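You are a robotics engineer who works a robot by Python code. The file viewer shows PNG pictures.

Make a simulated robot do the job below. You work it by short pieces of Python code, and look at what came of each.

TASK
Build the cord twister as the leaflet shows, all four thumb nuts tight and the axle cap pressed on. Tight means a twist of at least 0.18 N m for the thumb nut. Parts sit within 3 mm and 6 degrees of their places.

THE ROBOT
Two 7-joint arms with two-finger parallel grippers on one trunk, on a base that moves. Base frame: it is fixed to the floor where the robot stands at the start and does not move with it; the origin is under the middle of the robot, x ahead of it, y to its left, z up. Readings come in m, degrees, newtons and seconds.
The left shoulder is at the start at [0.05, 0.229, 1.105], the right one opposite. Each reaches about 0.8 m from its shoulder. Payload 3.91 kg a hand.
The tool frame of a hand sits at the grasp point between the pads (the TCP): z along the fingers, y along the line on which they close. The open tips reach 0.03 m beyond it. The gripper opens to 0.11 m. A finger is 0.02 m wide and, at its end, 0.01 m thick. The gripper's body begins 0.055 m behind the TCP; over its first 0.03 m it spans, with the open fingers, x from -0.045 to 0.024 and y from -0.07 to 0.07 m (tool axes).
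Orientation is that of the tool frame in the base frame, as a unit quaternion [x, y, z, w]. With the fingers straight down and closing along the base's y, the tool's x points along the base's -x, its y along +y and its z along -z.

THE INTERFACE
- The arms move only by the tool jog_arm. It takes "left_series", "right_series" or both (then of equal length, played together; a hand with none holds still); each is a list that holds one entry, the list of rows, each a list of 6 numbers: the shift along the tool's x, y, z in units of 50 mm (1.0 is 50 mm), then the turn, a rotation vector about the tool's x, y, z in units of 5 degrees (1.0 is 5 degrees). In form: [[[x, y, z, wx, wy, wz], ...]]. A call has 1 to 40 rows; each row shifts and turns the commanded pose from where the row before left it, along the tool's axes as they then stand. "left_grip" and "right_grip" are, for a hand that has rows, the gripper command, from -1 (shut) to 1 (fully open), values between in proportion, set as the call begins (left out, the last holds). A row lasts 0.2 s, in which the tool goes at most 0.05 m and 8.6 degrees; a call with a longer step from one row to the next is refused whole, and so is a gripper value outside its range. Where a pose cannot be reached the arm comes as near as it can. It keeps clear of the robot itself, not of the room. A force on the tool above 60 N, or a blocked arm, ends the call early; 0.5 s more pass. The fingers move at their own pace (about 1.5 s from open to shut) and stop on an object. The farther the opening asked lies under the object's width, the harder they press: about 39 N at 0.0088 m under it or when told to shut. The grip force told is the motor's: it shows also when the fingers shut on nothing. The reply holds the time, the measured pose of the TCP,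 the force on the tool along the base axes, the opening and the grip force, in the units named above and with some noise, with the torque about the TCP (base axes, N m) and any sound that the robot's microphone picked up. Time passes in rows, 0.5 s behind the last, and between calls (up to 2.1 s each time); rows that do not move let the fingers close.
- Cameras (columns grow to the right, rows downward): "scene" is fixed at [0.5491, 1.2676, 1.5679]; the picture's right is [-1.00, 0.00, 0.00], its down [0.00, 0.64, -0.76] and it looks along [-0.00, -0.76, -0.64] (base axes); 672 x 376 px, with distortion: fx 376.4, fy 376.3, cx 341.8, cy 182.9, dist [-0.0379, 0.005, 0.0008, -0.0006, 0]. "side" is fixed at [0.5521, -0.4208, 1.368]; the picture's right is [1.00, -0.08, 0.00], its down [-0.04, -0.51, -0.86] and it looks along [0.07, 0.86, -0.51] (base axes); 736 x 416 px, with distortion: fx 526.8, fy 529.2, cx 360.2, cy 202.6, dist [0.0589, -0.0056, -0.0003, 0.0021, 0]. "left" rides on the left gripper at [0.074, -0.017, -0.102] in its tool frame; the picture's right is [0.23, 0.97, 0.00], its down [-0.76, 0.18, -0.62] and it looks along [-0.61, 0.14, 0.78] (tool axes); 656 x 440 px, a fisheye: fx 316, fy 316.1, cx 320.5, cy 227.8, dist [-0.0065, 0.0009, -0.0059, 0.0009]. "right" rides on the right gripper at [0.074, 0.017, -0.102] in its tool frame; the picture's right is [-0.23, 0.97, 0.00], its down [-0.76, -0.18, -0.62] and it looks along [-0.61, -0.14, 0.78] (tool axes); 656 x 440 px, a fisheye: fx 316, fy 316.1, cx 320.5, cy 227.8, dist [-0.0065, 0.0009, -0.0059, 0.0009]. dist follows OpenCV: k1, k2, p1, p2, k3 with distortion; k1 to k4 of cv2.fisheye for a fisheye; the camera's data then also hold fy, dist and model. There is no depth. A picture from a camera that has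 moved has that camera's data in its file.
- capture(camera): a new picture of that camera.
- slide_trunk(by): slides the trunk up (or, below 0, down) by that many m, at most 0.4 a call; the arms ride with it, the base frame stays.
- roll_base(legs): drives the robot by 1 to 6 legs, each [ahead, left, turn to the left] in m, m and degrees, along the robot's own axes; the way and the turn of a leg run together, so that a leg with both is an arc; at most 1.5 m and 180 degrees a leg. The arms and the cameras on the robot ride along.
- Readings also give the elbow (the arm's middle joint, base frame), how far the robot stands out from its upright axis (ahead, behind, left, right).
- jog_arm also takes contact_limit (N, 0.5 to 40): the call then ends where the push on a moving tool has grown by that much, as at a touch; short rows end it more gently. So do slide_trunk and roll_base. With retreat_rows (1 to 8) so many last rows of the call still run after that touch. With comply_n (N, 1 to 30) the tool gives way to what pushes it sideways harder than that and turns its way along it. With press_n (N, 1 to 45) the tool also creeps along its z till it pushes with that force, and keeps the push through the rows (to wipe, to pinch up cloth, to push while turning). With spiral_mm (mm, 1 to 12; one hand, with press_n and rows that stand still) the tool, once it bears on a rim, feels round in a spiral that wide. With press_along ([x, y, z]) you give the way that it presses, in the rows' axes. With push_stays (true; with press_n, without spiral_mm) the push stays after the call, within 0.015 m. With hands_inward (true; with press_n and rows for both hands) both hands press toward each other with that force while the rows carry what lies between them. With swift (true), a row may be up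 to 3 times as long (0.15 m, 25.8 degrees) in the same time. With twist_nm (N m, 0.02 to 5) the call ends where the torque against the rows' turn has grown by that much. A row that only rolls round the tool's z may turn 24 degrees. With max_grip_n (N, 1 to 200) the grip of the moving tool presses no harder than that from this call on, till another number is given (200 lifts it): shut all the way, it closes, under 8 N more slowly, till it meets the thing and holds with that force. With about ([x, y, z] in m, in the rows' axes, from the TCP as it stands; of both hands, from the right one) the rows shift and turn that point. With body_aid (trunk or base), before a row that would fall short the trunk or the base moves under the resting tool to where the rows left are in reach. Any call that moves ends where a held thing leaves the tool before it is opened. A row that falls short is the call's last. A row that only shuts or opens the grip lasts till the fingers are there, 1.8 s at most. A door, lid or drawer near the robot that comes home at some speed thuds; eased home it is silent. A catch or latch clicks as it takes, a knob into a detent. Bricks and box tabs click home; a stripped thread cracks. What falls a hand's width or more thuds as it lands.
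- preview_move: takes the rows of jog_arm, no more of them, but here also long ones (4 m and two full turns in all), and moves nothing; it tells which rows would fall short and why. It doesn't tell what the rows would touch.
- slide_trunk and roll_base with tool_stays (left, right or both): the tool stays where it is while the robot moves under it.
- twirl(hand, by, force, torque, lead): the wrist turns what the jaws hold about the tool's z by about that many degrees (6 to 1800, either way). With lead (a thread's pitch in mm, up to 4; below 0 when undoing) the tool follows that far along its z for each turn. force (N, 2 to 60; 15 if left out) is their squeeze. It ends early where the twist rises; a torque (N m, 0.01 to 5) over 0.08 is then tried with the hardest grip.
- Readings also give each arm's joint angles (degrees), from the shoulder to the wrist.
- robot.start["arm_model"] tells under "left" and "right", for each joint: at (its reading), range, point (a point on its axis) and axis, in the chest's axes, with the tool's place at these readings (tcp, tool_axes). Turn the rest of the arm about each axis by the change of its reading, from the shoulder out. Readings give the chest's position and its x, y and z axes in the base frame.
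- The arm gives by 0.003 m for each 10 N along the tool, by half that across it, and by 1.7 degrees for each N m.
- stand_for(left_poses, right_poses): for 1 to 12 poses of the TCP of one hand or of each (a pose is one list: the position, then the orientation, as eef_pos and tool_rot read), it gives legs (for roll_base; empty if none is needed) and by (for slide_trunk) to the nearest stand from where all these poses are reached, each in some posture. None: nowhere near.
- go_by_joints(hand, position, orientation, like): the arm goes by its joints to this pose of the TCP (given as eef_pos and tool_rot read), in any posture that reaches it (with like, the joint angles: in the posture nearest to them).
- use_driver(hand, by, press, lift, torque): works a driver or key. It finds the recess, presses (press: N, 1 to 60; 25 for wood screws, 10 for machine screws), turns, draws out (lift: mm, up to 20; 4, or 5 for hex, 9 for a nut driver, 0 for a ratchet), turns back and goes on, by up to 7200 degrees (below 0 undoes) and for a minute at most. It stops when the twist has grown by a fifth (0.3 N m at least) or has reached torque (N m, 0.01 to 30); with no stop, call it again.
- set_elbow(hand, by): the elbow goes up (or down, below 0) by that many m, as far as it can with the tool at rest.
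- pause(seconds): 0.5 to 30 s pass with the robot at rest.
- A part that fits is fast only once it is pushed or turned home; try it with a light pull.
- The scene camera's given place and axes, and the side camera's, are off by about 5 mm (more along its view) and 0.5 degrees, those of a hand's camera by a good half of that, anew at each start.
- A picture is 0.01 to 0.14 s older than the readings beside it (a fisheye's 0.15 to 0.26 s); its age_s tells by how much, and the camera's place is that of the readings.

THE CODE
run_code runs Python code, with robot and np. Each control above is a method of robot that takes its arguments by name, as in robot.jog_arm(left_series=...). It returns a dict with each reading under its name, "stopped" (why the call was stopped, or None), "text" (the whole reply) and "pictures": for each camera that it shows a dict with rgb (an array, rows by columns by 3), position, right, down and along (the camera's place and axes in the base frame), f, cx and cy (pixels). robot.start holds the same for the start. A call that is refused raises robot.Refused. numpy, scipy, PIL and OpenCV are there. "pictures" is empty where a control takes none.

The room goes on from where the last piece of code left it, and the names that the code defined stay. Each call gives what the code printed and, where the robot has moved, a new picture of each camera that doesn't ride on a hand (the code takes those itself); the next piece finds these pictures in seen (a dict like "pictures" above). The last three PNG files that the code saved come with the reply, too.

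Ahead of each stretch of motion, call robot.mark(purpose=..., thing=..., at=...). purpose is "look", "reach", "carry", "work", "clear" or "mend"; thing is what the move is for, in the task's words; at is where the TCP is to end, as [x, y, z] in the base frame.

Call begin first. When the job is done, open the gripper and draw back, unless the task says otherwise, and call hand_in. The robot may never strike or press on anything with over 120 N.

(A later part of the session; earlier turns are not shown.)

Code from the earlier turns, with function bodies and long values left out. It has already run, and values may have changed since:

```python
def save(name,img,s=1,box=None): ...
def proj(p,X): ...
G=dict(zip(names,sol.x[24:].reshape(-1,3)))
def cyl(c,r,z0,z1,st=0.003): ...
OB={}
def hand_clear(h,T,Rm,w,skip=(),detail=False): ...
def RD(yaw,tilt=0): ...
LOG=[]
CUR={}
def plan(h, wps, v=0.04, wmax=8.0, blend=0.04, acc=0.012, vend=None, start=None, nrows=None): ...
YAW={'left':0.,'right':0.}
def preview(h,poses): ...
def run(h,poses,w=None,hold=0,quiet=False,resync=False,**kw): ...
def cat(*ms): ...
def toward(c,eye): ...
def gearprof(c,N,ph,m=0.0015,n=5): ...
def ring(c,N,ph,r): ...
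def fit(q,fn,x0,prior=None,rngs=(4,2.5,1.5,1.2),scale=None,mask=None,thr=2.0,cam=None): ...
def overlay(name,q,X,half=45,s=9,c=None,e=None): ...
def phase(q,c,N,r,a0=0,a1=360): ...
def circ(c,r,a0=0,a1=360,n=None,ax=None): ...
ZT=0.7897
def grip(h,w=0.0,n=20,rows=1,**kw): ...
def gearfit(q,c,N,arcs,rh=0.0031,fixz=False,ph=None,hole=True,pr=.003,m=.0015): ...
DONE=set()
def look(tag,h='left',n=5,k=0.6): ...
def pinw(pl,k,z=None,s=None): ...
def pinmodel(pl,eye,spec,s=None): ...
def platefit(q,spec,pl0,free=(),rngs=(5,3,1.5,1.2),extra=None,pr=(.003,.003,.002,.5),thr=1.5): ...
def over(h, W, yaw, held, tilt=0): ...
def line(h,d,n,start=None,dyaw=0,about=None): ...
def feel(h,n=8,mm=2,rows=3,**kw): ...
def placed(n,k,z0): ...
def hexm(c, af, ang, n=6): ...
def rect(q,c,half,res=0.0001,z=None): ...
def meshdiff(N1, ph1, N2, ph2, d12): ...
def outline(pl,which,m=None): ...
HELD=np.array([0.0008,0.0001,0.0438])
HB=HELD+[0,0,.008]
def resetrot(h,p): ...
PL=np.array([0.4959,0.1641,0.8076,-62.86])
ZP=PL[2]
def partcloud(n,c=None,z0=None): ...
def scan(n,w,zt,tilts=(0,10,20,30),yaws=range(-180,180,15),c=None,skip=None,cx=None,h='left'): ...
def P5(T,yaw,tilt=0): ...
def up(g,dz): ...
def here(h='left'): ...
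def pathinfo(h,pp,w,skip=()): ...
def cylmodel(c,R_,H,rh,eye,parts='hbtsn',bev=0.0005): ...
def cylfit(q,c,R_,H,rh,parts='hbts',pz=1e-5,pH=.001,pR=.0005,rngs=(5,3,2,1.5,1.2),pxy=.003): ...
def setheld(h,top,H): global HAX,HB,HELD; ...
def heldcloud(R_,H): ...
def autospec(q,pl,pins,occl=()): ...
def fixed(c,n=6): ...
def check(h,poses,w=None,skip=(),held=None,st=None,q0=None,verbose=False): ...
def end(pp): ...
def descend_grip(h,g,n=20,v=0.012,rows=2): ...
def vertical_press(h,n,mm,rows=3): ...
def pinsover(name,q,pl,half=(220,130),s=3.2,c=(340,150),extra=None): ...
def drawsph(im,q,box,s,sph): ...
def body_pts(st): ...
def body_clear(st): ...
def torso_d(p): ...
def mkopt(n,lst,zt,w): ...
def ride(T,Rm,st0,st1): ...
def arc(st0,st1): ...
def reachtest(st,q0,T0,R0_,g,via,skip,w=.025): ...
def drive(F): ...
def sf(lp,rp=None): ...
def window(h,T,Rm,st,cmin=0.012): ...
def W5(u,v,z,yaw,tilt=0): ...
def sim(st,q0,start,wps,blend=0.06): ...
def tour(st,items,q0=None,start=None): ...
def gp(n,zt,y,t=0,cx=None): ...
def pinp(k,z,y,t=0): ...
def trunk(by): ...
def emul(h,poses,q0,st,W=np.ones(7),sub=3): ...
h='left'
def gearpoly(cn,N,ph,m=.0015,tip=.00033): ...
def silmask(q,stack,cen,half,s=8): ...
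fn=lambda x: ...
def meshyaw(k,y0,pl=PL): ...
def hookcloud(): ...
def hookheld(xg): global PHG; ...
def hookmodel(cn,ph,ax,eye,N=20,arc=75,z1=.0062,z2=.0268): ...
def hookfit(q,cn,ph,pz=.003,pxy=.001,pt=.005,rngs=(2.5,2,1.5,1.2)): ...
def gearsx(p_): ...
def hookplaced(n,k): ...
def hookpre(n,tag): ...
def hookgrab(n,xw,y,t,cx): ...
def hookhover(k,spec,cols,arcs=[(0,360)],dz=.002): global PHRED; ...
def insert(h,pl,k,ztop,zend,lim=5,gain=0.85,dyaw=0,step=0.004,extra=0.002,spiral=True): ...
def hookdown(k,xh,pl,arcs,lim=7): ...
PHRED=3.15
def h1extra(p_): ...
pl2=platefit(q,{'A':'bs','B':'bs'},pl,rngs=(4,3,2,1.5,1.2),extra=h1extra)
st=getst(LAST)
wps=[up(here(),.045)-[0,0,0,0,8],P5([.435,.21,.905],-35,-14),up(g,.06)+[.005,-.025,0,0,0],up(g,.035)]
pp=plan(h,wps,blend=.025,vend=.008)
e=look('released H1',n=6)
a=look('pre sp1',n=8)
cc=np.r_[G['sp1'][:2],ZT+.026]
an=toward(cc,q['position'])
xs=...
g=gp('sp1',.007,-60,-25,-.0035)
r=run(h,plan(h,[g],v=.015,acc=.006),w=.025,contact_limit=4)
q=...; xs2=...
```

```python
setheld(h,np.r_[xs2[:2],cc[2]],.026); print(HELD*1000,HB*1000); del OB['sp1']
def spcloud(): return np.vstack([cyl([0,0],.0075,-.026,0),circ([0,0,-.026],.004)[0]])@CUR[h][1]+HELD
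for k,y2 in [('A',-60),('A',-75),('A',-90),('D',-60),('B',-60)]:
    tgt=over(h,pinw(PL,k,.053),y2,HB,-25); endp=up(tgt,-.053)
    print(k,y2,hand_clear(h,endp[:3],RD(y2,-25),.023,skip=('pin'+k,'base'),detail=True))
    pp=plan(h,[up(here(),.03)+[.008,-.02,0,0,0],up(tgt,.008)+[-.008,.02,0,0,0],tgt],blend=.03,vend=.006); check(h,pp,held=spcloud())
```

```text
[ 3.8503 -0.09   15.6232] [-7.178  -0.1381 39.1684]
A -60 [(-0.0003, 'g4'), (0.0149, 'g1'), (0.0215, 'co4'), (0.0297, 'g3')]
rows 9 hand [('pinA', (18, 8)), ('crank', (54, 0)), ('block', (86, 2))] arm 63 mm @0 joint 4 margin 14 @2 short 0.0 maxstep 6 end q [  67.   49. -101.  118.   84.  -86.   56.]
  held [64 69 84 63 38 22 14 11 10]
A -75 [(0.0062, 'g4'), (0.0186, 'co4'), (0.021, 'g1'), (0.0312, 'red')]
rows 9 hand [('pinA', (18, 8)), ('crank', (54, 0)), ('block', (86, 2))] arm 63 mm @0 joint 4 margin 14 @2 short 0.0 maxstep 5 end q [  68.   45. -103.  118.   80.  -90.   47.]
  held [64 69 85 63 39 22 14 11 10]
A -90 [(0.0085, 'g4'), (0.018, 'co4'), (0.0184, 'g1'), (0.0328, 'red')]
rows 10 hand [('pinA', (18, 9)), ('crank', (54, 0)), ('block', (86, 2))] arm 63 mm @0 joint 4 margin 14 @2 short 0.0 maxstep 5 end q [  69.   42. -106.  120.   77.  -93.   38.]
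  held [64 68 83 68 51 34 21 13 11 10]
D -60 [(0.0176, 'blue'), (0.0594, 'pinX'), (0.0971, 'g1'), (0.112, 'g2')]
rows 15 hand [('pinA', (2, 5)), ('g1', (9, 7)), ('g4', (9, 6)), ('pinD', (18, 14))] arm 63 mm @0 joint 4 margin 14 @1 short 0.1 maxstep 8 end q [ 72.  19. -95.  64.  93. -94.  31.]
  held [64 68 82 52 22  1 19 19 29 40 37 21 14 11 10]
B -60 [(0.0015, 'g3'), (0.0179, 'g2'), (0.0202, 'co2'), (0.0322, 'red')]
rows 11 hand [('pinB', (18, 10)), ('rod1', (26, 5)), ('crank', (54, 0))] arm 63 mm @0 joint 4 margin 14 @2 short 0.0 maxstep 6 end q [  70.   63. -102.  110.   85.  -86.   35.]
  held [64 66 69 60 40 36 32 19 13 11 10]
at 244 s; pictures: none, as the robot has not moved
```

```python
y2=-102; k='A'
tgt=over(h,pinw(PL,k,.053),y2,HB,-25); endp=up(tgt,-.053)
print(hand_clear(h,endp[:3],RD(y2,-25),.023,skip=('pin'+k,'base'),detail=True))
pp=plan(h,[up(here(),.035)+[.005,-.012,0,0,0],up(tgt,.012)+[-.008,.02,0,0,0],tgt],blend=.03,vend=.006); check(h,pp,held=spcloud())
robot.mark(purpose='carry',thing='black spacer',at=[float(v) for v in tgt[:3]])
r=run(h,pp,hold=3)
c=look('hover A',n=8); q=c['q']; T,Rm=CUR[h]; top=T+Rm@HELD
def allX(pl,q):
    X=[ring(pinw(pl,'M',.018),26,PHRED,.0207)[0]]+[circ(pinw(pl,k,.018),.0162,n=20)[0] for k in ('H1','H2','H3','H4')]+[np.vstack([circ(pinw(pl,k),.0028,n=12)[0],circ(pinw(pl,k,0),.003,n=12)[0]]) for k in 'ABCDX']
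    return np.vstack(X+[outline(pl,{'a0':(0,1),'b0':(0,1),'b1':(0,1),'a1':(0,1)})[0]])
overlay('a.png',q,np.vstack([allX(PL,q),circ(top,.0036)[0],circ(top,.007)[0]]),half=(250,170),s=2.4,c=(330,170))
```

```text
[(0.0104, 'g4'), (0.0192, 'co4'), (0.0277, 'g1'), (0.0364, 'red')]
rows 11 hand [('pinA', (18, 10)), ('crank', (54, 0)), ('block', (88, 2))] arm 63 mm @0 joint 4 margin 12 @2 short 0.0 maxstep 5 end q [  70.   39. -108.  122.   73.  -95.   31.]
  held [64 67 80 79 63 46 34 23 15 12 10]
t246.4 l [0.4141 0.1818 0.9   ] ytr [-101.8  -25.    -0.4] err [-0.9  0.6  0.9] F [-0.9, -0.5, -0.7] M [0.01, 0.02, -0.01] w 0.0135 10.7 q [71.1, 39.4, -109.1, 122.0, 73.7, -93.9, 31.7] phi 88.0 stop: None
   >> left joints allow a turn about the tool's z of: [200.0, -150.0]
   >> stops so far: 1
at 246 s; pictures: scene, side, a.png
```

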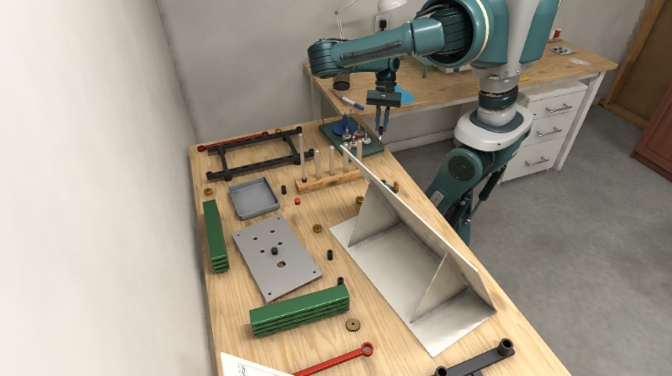

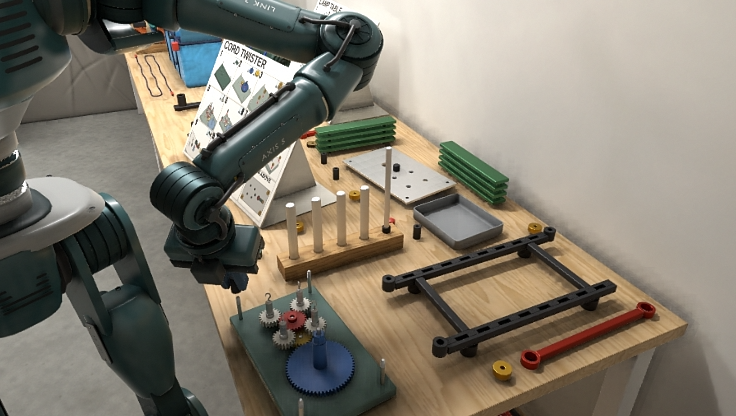

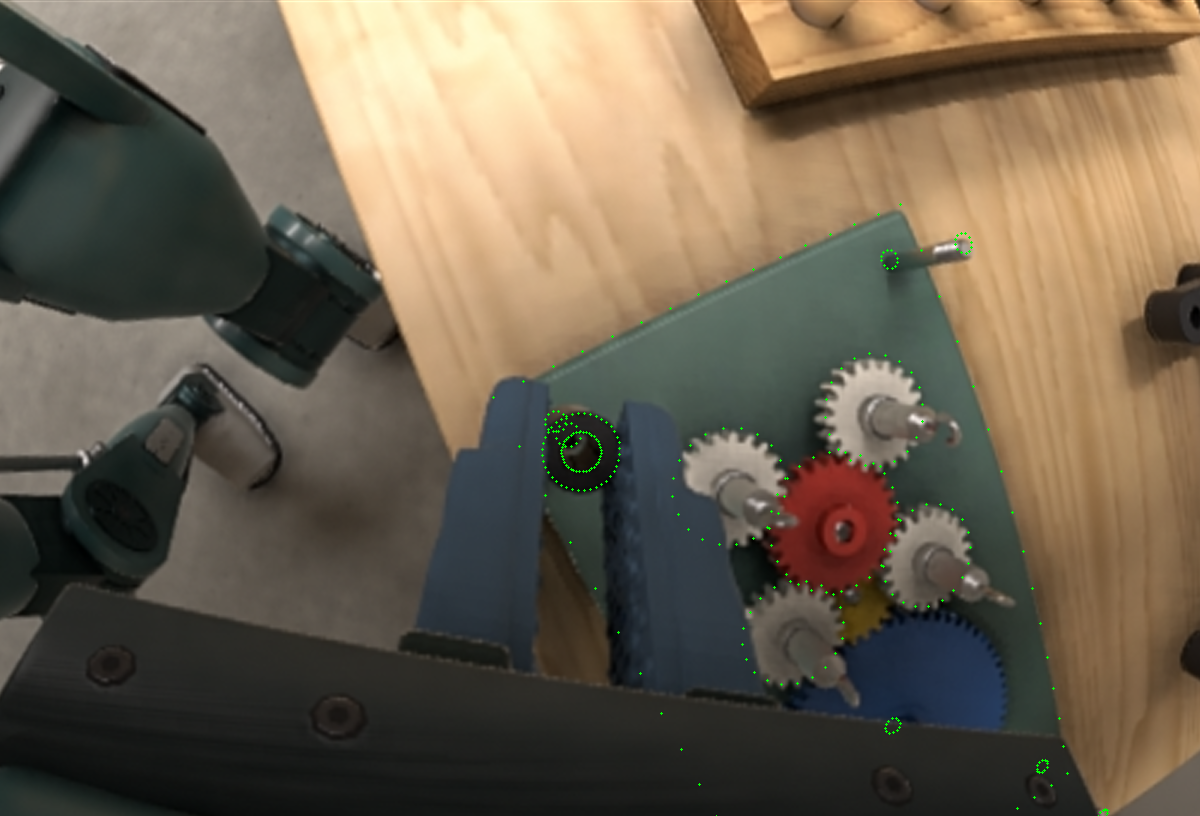

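```python
HPH={}
def gm(cn,N,ph,a0=0,a1=360,c0=None):
    P,Tg=cat(ring(cn,N,ph,N*.00075+.0015-.00033),ring(cn,N,ph+180/N,N*.00075-.001875+.00033),gearprof(cn,N,ph))
    if a1-a0>=360: return P,Tg
    P0=cat(ring(np.zeros(3),N,ph,N*.00075+.0015-.00033),ring(np.zeros(3),N,ph+180/N,N*.00075-.001875+.00033),gearprof(np.zeros(3),N,ph))[0]
    kp=((np.degrees(np.arctan2(P0[:,1],P0[:,0]))-a0)%360)<=(a1-a0); return P[kp],Tg[kp]
pl=PL.copy()
for k,ar in (('H2',(20,200)),('H3',(-90,130)),('H4',(150,330)),('H1',(30,160))):
    cc=pinw(PL,k,.018); best=max([(phase(q,cc+[dx,dy,0],20,.015,*ar)[1],dx,dy) for dx in np.arange(-.003,.0031,.0005) for dy in np.arange(-.003,.0031,.0005)])
    xx=gearfit(q,cc+[best[1],best[2],0],20,[ar],hole=False,fixz=True); HPH[k]=xx[3]; print(k,((xx[:3]-cc)*1000).round(2),xx[3].round(2),fit.rms)
cc=pinw(PL,'M',.018); xx=gearfit(q,cc+[best[1],best[2],0],26,[(0,360)],hole=False,fixz=True,ph=PHRED); print(((xx[:3]-cc)*1000).round(2),xx[3],fit.rms)
p0=PL+np.r_[xx[:2]-cc[:2],0,0]
ex=lambda p_:cat(gm(pinw(p_,'M',.018),26,xx[3]),gm(pinw(p_,'H2',.018),20,HPH['H2'],20,200),gm(pinw(p_,'H3',.018),20,HPH['H3'],-90,130),gm(pinw(p_,'H4',.018),20,HPH['H4'],150,330),gm(pinw(p_,'H1',.018),20,HPH['H1'],30,160),outline(p_,{'a0':(.15,.95),'b1':(.05,.8)}))
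pl=platefit(q,{'B':'bs'},p0,rngs=(2,1.5,1.2),extra=ex); X0=platefit.X
xs3=fit(q,lambda x:cat(circ([x[0],x[1],top[2]],.0036,n=30),circ([x[0],x[1],top[2]-.0005],.0075,y2-40,y2+40,12)),top[:2],prior=[.002,.002],rngs=(2,1.5,1.2)); print((xs3-top[:2])*1000,fit.rms)
print('offset',(pinw(pl,'A',0)[:2]-xs3)*1000)
overlay('a.png',q,X0,half=(125,110),s=4.5,c=(410,190))
t=overlay(None,q,np.vstack([circ(pinw(pl,'A',.043),.002)[0],circ(np.r_[xs3,top[2]-.026],.0033)[0]]),half=(25,25),s=16,c=proj(q,top[None])[0]); save('b.png',np.clip(t*2.5,0,255).astype(np.uint8))
```

```text
H2 [ 0.23 -1.54  0.  ] 7.58 0.17394720453949647
H3 [ 0.42 -1.43  0.  ] -0.32 0.21604754115906388
H4 [-0.12 -1.44 -0.  ] -7.06 0.2934637708785177
H1 [ 0.15 -0.97  0.  ] -1.04 0.20280077659318008
[ 0.24 -1.12  0.  ] 2.680440097515542 0.2285049512769238
plate [0.4958 0.163  0.8082] -63.15 {} sd [0.07 0.03 0.13] 0.04 rms 0.32 397
[ 0.1452 -0.1466] 0.2540859399521171
offset [ 0.5911 -0.8409]
at 246 s; pictures: a.png, b.png
```

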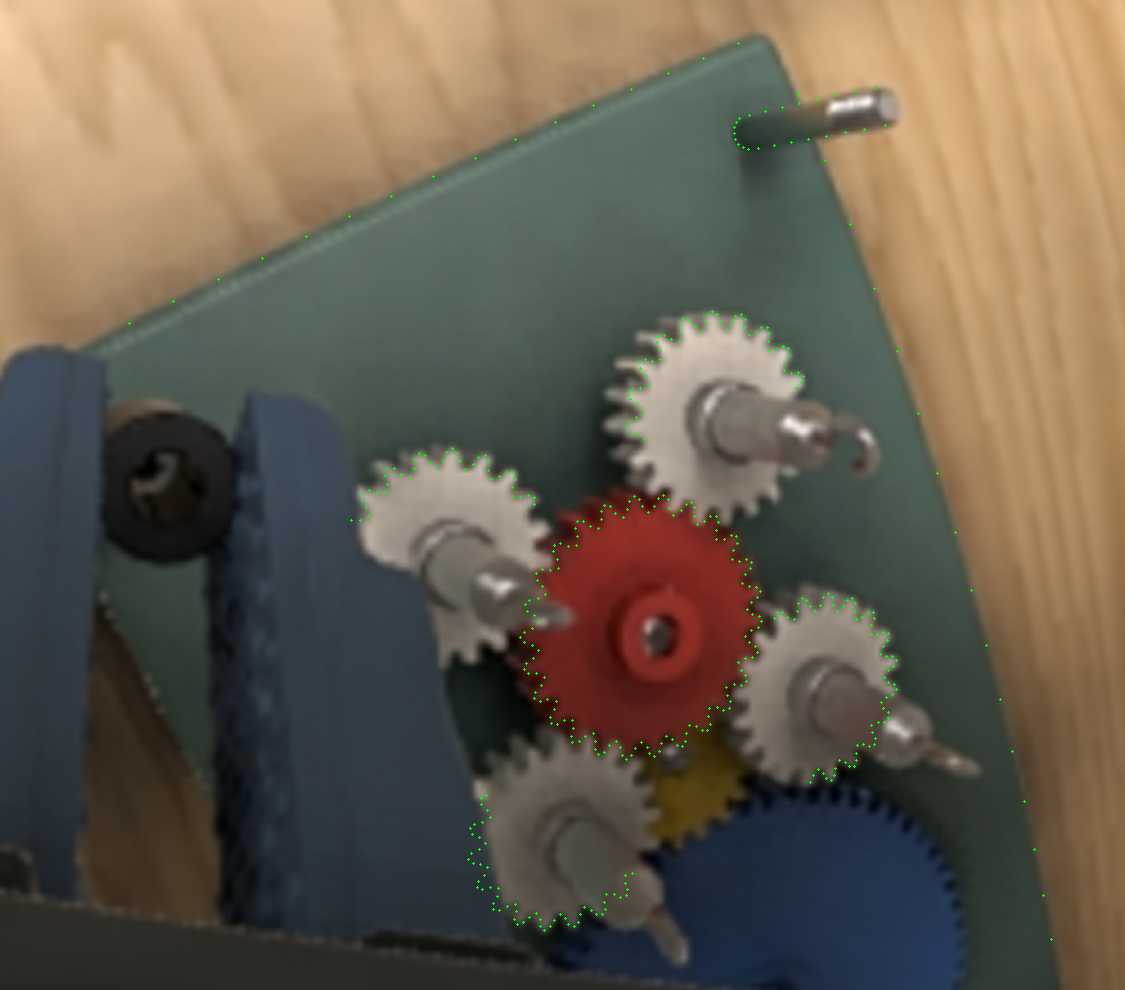

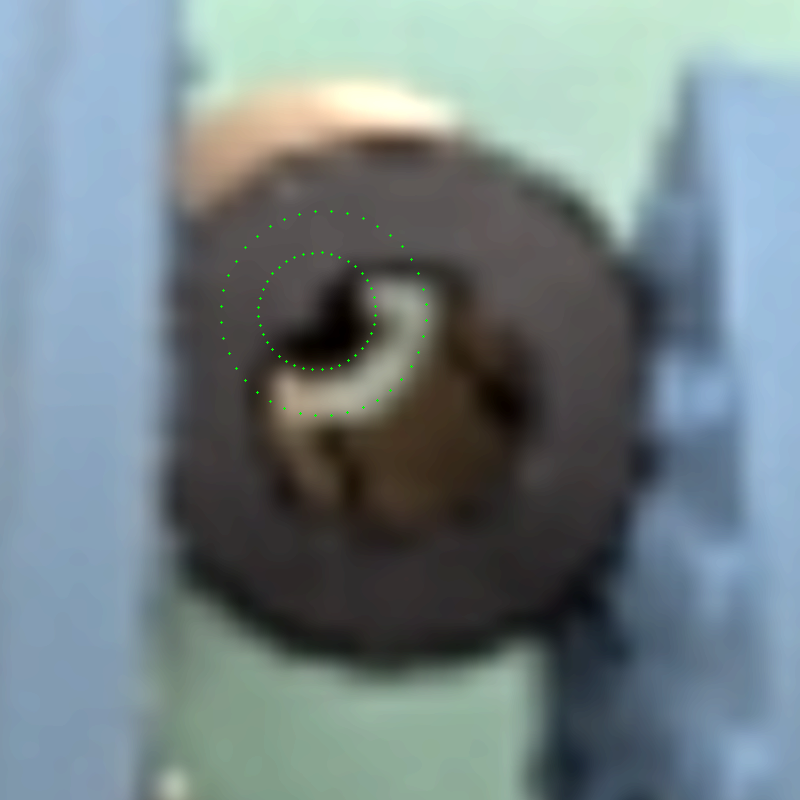

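```python
setheld(h,np.r_[xs3,top[2]],.026)
robot.mark(purpose='carry',thing='black spacer',at=[float(v) for v in over(h,pinw(pl,'A',0),y2,HB,-25)[:3]])
left=insert(h,pl,'A',.043,0,lim=6,extra=.001,gain=1.0,step=.005)
d=look('seated A',n=6); q=d['q']; T,Rm=CUR[h]; top=T+Rm@HELD
overlay('a.png',q,np.vstack([circ(top,.0036)[0],circ(top,.007)[0],circ(pinw(pl,'A',.043),.002)[0]]),half=(125,110),s=4.5,c=(380,190))
```

```text
offset [  0.59  -0.84 -52.53] gap 9.5
t248.4 l [0.4163 0.1812 0.8773] ytr [-102.   -25.    -0.2] err [ 1.4  0.6 31.6] F [0.6, -0.6, 0.2] M [0.0, -0.03, 0.0] w 0.0134 9.6 q [68.7, 38.3, -110.2, 118.6, 71.1, -91.9, 30.5] phi 87.0 stop: stopped in row 8 (left hand): the force on the tool changed by as much as was asked; the commanded pose now lies on the row's line, as far along as the tool got
   >> left joints allow a turn about the tool's z of: [200.0, -150.0]
   >> stops so far: 1
   >> stopped in row 8 (left hand): the force on the tool changed by as much as was asked; the commanded pose now lies on the row's line, as far along as the tool got
bottom now at 30.6 mm
at 248 s; pictures: scene, side, a.png
```

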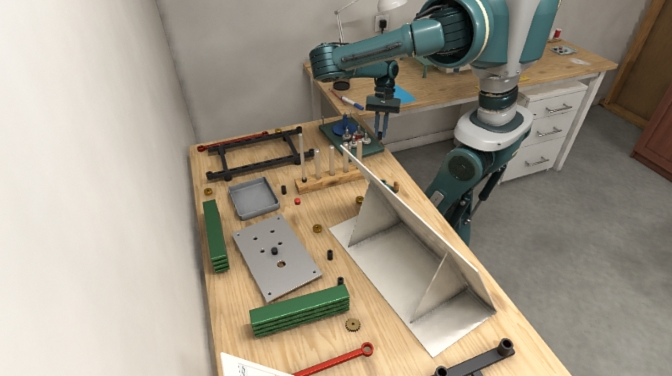

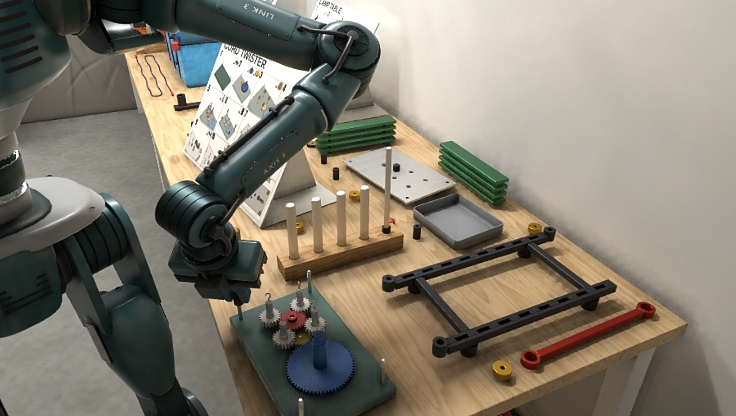

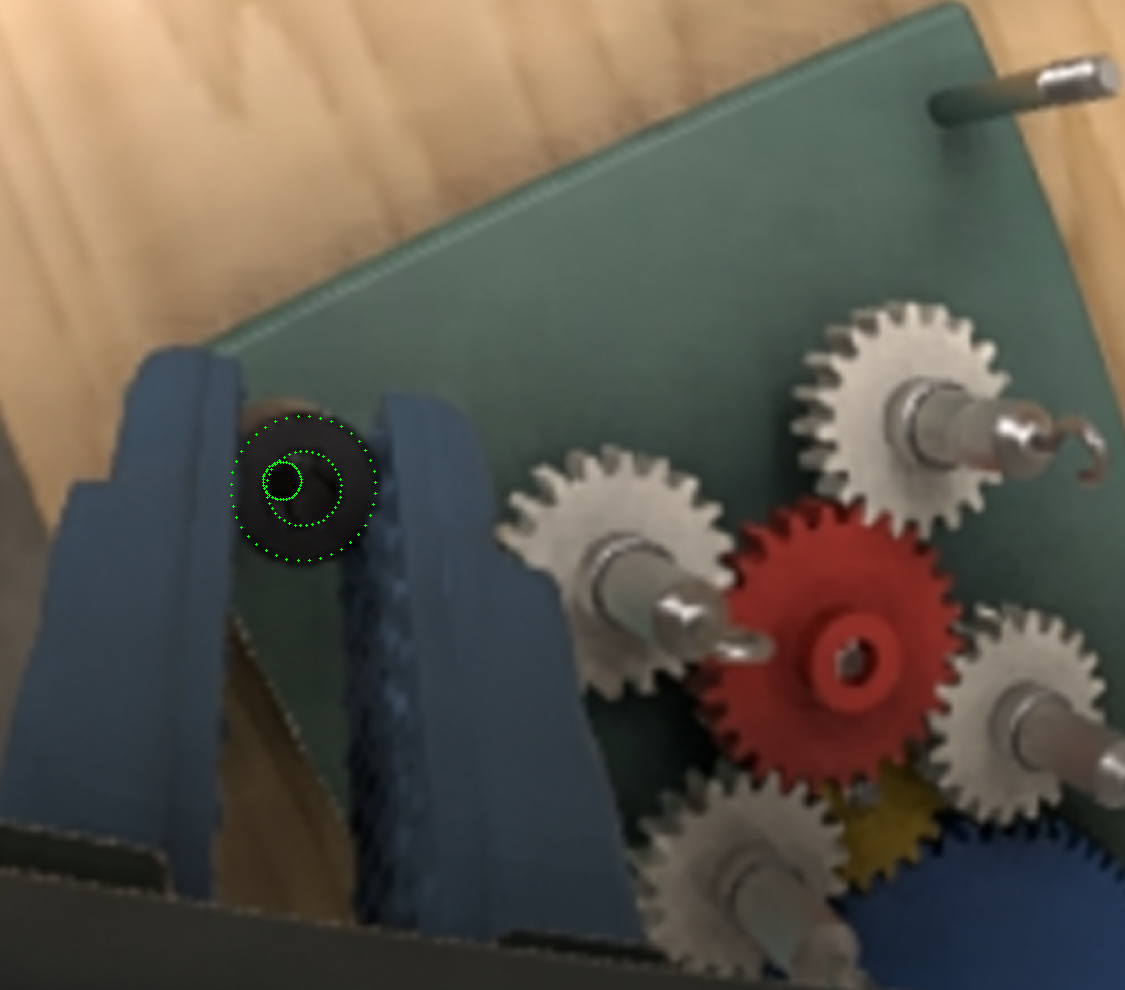

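```python
ex=lambda p_:cat(gm(pinw(p_,'M',.018),26,xx[3]),gm(pinw(p_,'H2',.018),20,HPH['H2'],20,200),gm(pinw(p_,'H3',.018),20,HPH['H3'],-90,130),gm(pinw(p_,'H4',.018),20,HPH['H4'],30,130),gm(pinw(p_,'H1',.018),20,HPH['H1'],30,200),outline(p_,{'a0':(.15,.95)}))
pl2=platefit(q,{'B':'bs'},pl,rngs=(3,2,1.5,1.2),extra=ex); X0=platefit.X
xs4=fit(q,lambda x:cat(circ([x[0],x[1],top[2]],.0036,n=30),circ([x[0],x[1],top[2]-.0005],.0075,y2-40,y2+40,12)),top[:2],prior=[.002,.002],rngs=(2,1.5,1.2),thr=1); print((xs4-top[:2])*1000,fit.rms)
print('offset',(pinw(pl2,'A',0)[:2]-xs4)*1000,(pinw(pl2,'A',0)[:2]-top[:2])*1000)
t=overlay(None,q,np.vstack([circ(pinw(pl2,'A',.043),.002)[0],circ(np.r_[xs4,top[2]],.0036)[0]]),half=(25,25),s=16,c=proj(q,top[None])[0]); save('b.png',np.clip(t*3.5,0,255).astype(np.uint8))
overlay('a.png',q,X0,half=(145,120),s=4,c=(430,190))
print([ (l['left_contact_force'],l['left_moment']) for l in LOG[-3:]])
```

```text
plate [0.4959 0.1641 0.8082] -63.1 {} sd [0.06 0.03 0.11] 0.04 rms 0.3 390
[ 0.0231 -0.184 ] 0.21119345872665557
offset [-0.9036  0.5063] [-0.8804  0.3223]
[([-0.5, -0.9, 0.6], [-0.03, 0.01, -0.02]), ([-0.9, -0.5, -0.7], [0.01, 0.02, -0.01]), ([0.6, -0.6, 0.2], [0.0, -0.03, 0.0])]
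at 248 s; pictures: b.png, a.png
```

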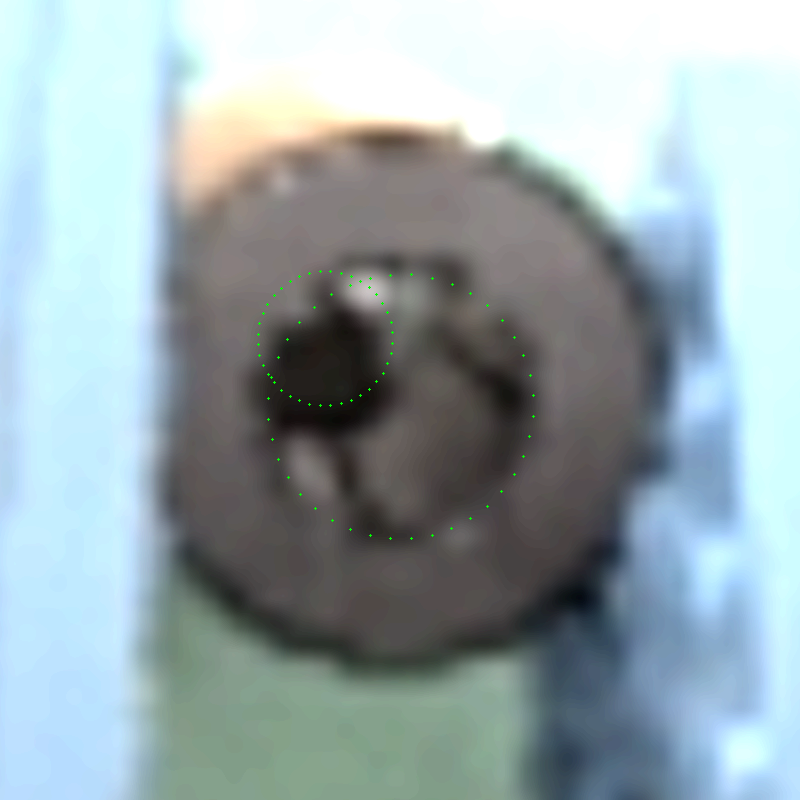

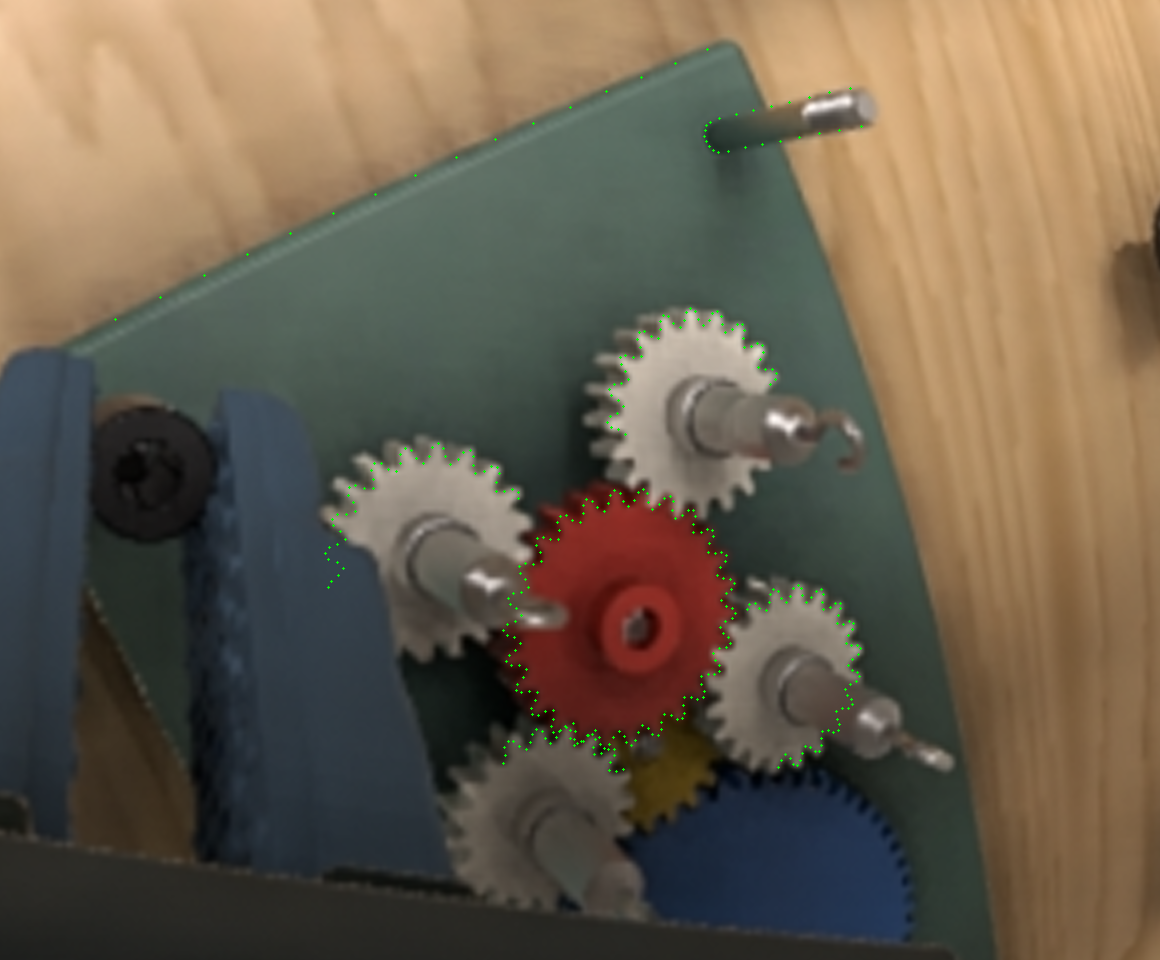

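```python
def goon(h,dxy,pl,zend,lim=7,extra=.001,step=.005):
    B=CUR[h][0]+CUR[h][1]@HB; rest=B[2]-pl[2]-zend+extra
    p=line(h,[dxy[0],dxy[1],0],1); p+=line(h,[0,0,-.002],1,p[-1]); p+=line(h,[0,0,-rest+.002],max(1,int(np.ceil((rest-.002)/step))),p[-1])
    r=run(h,p,contact_limit=lim); left=(CUR[h][0]+CUR[h][1]@HB)[2]-pl[2]; print('bottom at %.1f mm'%(left*1000)); return left
left=goon(h,[-.0008,.0002],pl2,0)
d=look('seated A',n=6); q=d['q']; T,Rm=CUR[h]; top=T+Rm@HELD
overlay('a.png',q,np.vstack([circ(top,.0036)[0],circ(top,.007)[0],circ(pinw(pl2,'A',.043),.002)[0]]),half=(125,110),s=4.5,c=(380,190))
```

```text
t250.4 l [0.4159 0.1815 0.846 ] ytr [-101.7  -25.    -0.4] err [0.9 0.  0.3] F [0.5, 0.5, -0.4] M [0.02, 0.0, -0.01] w 0.0134 10.2 q [65.4, 36.7, -111.6, 114.1, 67.9, -89.1, 29.4] phi 86.0 stop: None
   >> left joints allow a turn about the tool's z of: [200.0, -160.0]
   >> stops so far: 1
bottom at -1.0 mm
at 250 s; pictures: scene, side, a.png
```

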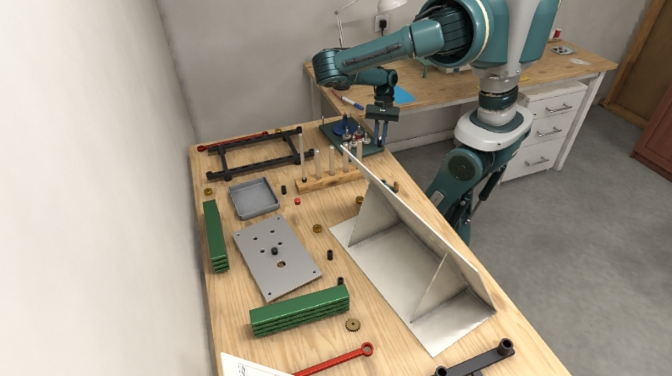

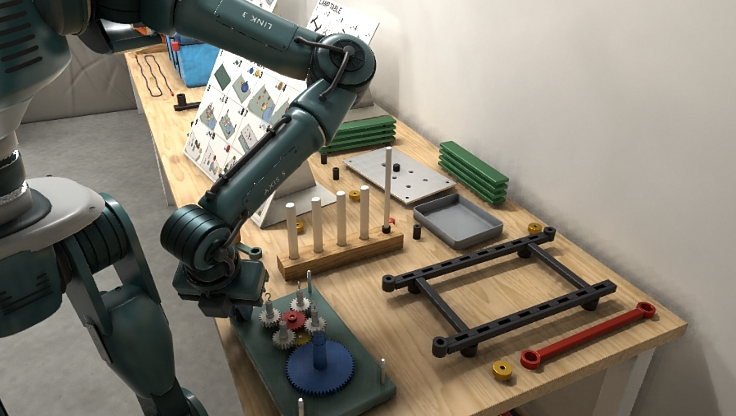

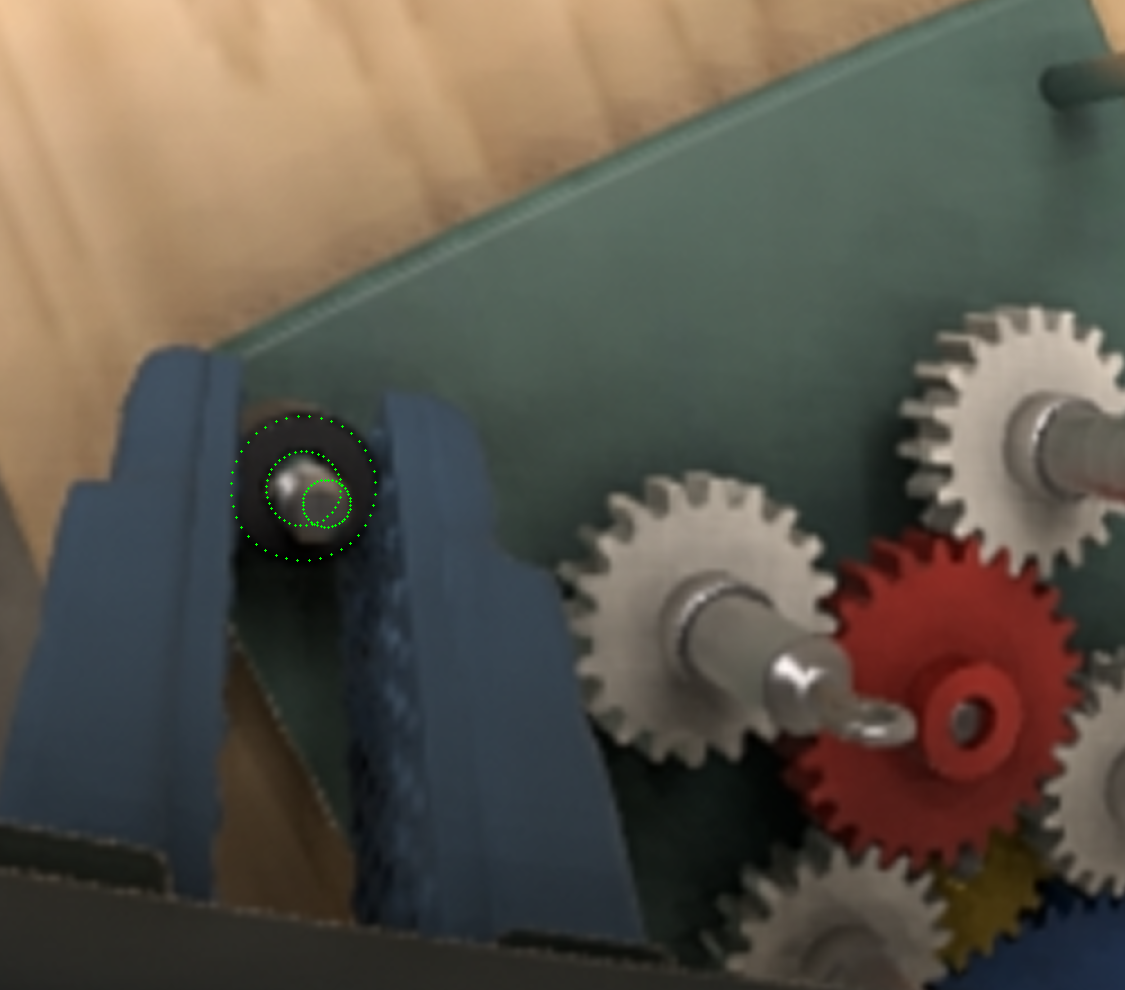

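```python
def spplaced(n,k): DONE.add(n); OB[n]=cyl(pinw(PL,k),.0075,ZP,ZP+.026)
spplaced('sp1','A')
for n in ('sp2','sp3','sp4'): OB[n]=cyl(G[n],.0075,ZT,ZT+.026)
g=gp('sp2',.007,-150,10,.002)
wps=[up(here(),.085),W5(.62,.0,.935,-120,-10),W5(.83,.01,.93,-145,5),up(g,.085),up(g,.035)]
pp=plan(h,wps,blend=.045,vend=.008); qq=check(h,pp,w=.024); print([int(hand_clear(h,p[0],p[1],.024)*1000) for p in pp]); p2=plan(h,[g],start=end(pp)); check(h,p2,w=.024,skip=('sp2',),q0=qq); preview(h,pp+p2)
```

```text
rows 19 hand [('sp1', (5, 0)), ('sp2', (17, 18)), ('g4', (20, 2)), ('rod5', (24, 15))] arm 59 mm @18 joint 4 margin 17 @4 short 0.0 maxstep 16 end q [  71.   84. -111.   75.  111.  -56. -124.]
[4, 8, 19, 26, 30, 32, 44, 73, 66, 59, 55, 196, 57, 40, 27, 24, 25, 22, 17]
rows 4 hand [('tray', (23, 3)), ('block', (25, 1)), ('rod5', (25, 0))] arm 45 mm @3 joint 3 margin 34 @3 short 0.0 maxstep 2 end q [  66.   80. -113.   69.  116.  -51. -127.]
preview: every row is in reach
at 250 s; pictures: scene, side
```

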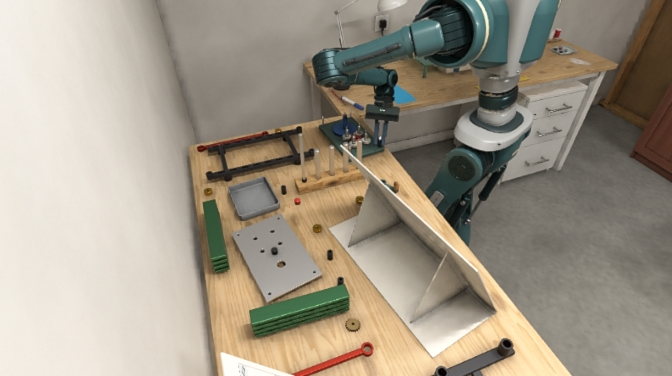

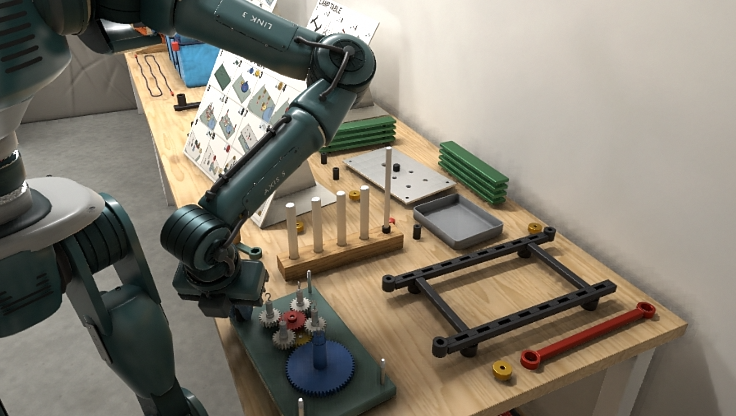

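```python
wps=[up(here(),.095),W5(.62,.0,.94,-120,-10),W5(.85,.01,.93,-145,5),up(g,.085)+[.008,.003,0,0,0],up(g,.035)]
pp=plan(h,wps,blend=.045,vend=.008); check(h,pp,w=.024)
robot.mark(purpose='clear',thing='black spacer',at=[float(v) for v in CUR[h][0]+[0,0,.08]])
grip(h,.024,n=None)
robot.mark(purpose='reach',thing='black spacer',at=[float(v) for v in g[:3]])
r=run(h,pp,hold=3)
def sppre(n):
    a=look('pre '+n,n=8); q=a['q']; cc=np.r_[G[n][:2],ZT+.026]
    xs=cylfit(q,cc,.0075,.026,.0035,parts='bts',pz=1e-5,pR=.0003,rngs=(8,5,3,2,1.5)); xs=cylfit(q,xs[:3],.0075,.026,.0035,parts='hbts',pz=1e-5,pR=.0003,rngs=(2,1.5,1.2))
    overlay('a.png',q,cylfit.X,half=(90,75),s=6); return a,xs
a,xs=sppre('sp2'); save('b.png',a['rgb'],2)
```

```text
rows 20 hand [('sp1', (5, 0)), ('sp2', (17, 19)), ('pinA', (20, 2)), ('rod5', (28, 17))] arm 59 mm @19 joint 4 margin 16 @4 short 0.0 maxstep 15 end q [  70.   84. -110.   75.  111.  -57. -124.]
t251.0 l [0.4158 0.1815 0.846 ] ytr [-101.7  -25.    -0.4] err [1.  0.7 0.2] F [-0.8, 0.2, -0.6] M [-0.01, 0.01, -0.01] w 0.0242 0.1 q [65.4, 36.8, -111.6, 114.1, 67.9, -89.1, 29.3] phi 86.0 stop: None
   >> left joints allow a turn about the tool's z of: [200.0, -160.0]
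   >> stops so far: 1
t255.7 l [0.7235 0.411  0.8637] ytr [-150.2    9.7    0.2] err [-0.3 -1.2  0.7] F [0.9, 0.4, -0.5] M [0.02, -0.01, 0.02] w 0.0242 0.0 q [66.2, 84.4, -105.4, 75.0, 109.5, -56.7, -123.1] phi 58.00000000000001 stop: None
   >> left joints allow a turn about the tool's z of: [40.0, -290.0]
   >> stops so far: 1
cyl [0.7215 0.4093 0.8157] R,H,rh [ 7.27 27.06  3.5 ] rms 0.12 44
cyl [0.7215 0.4094 0.8157] R,H,rh [ 7.27 27.02  3.36] rms 0.1 74
at 256 s; pictures: scene, side, a.png, b.png
```

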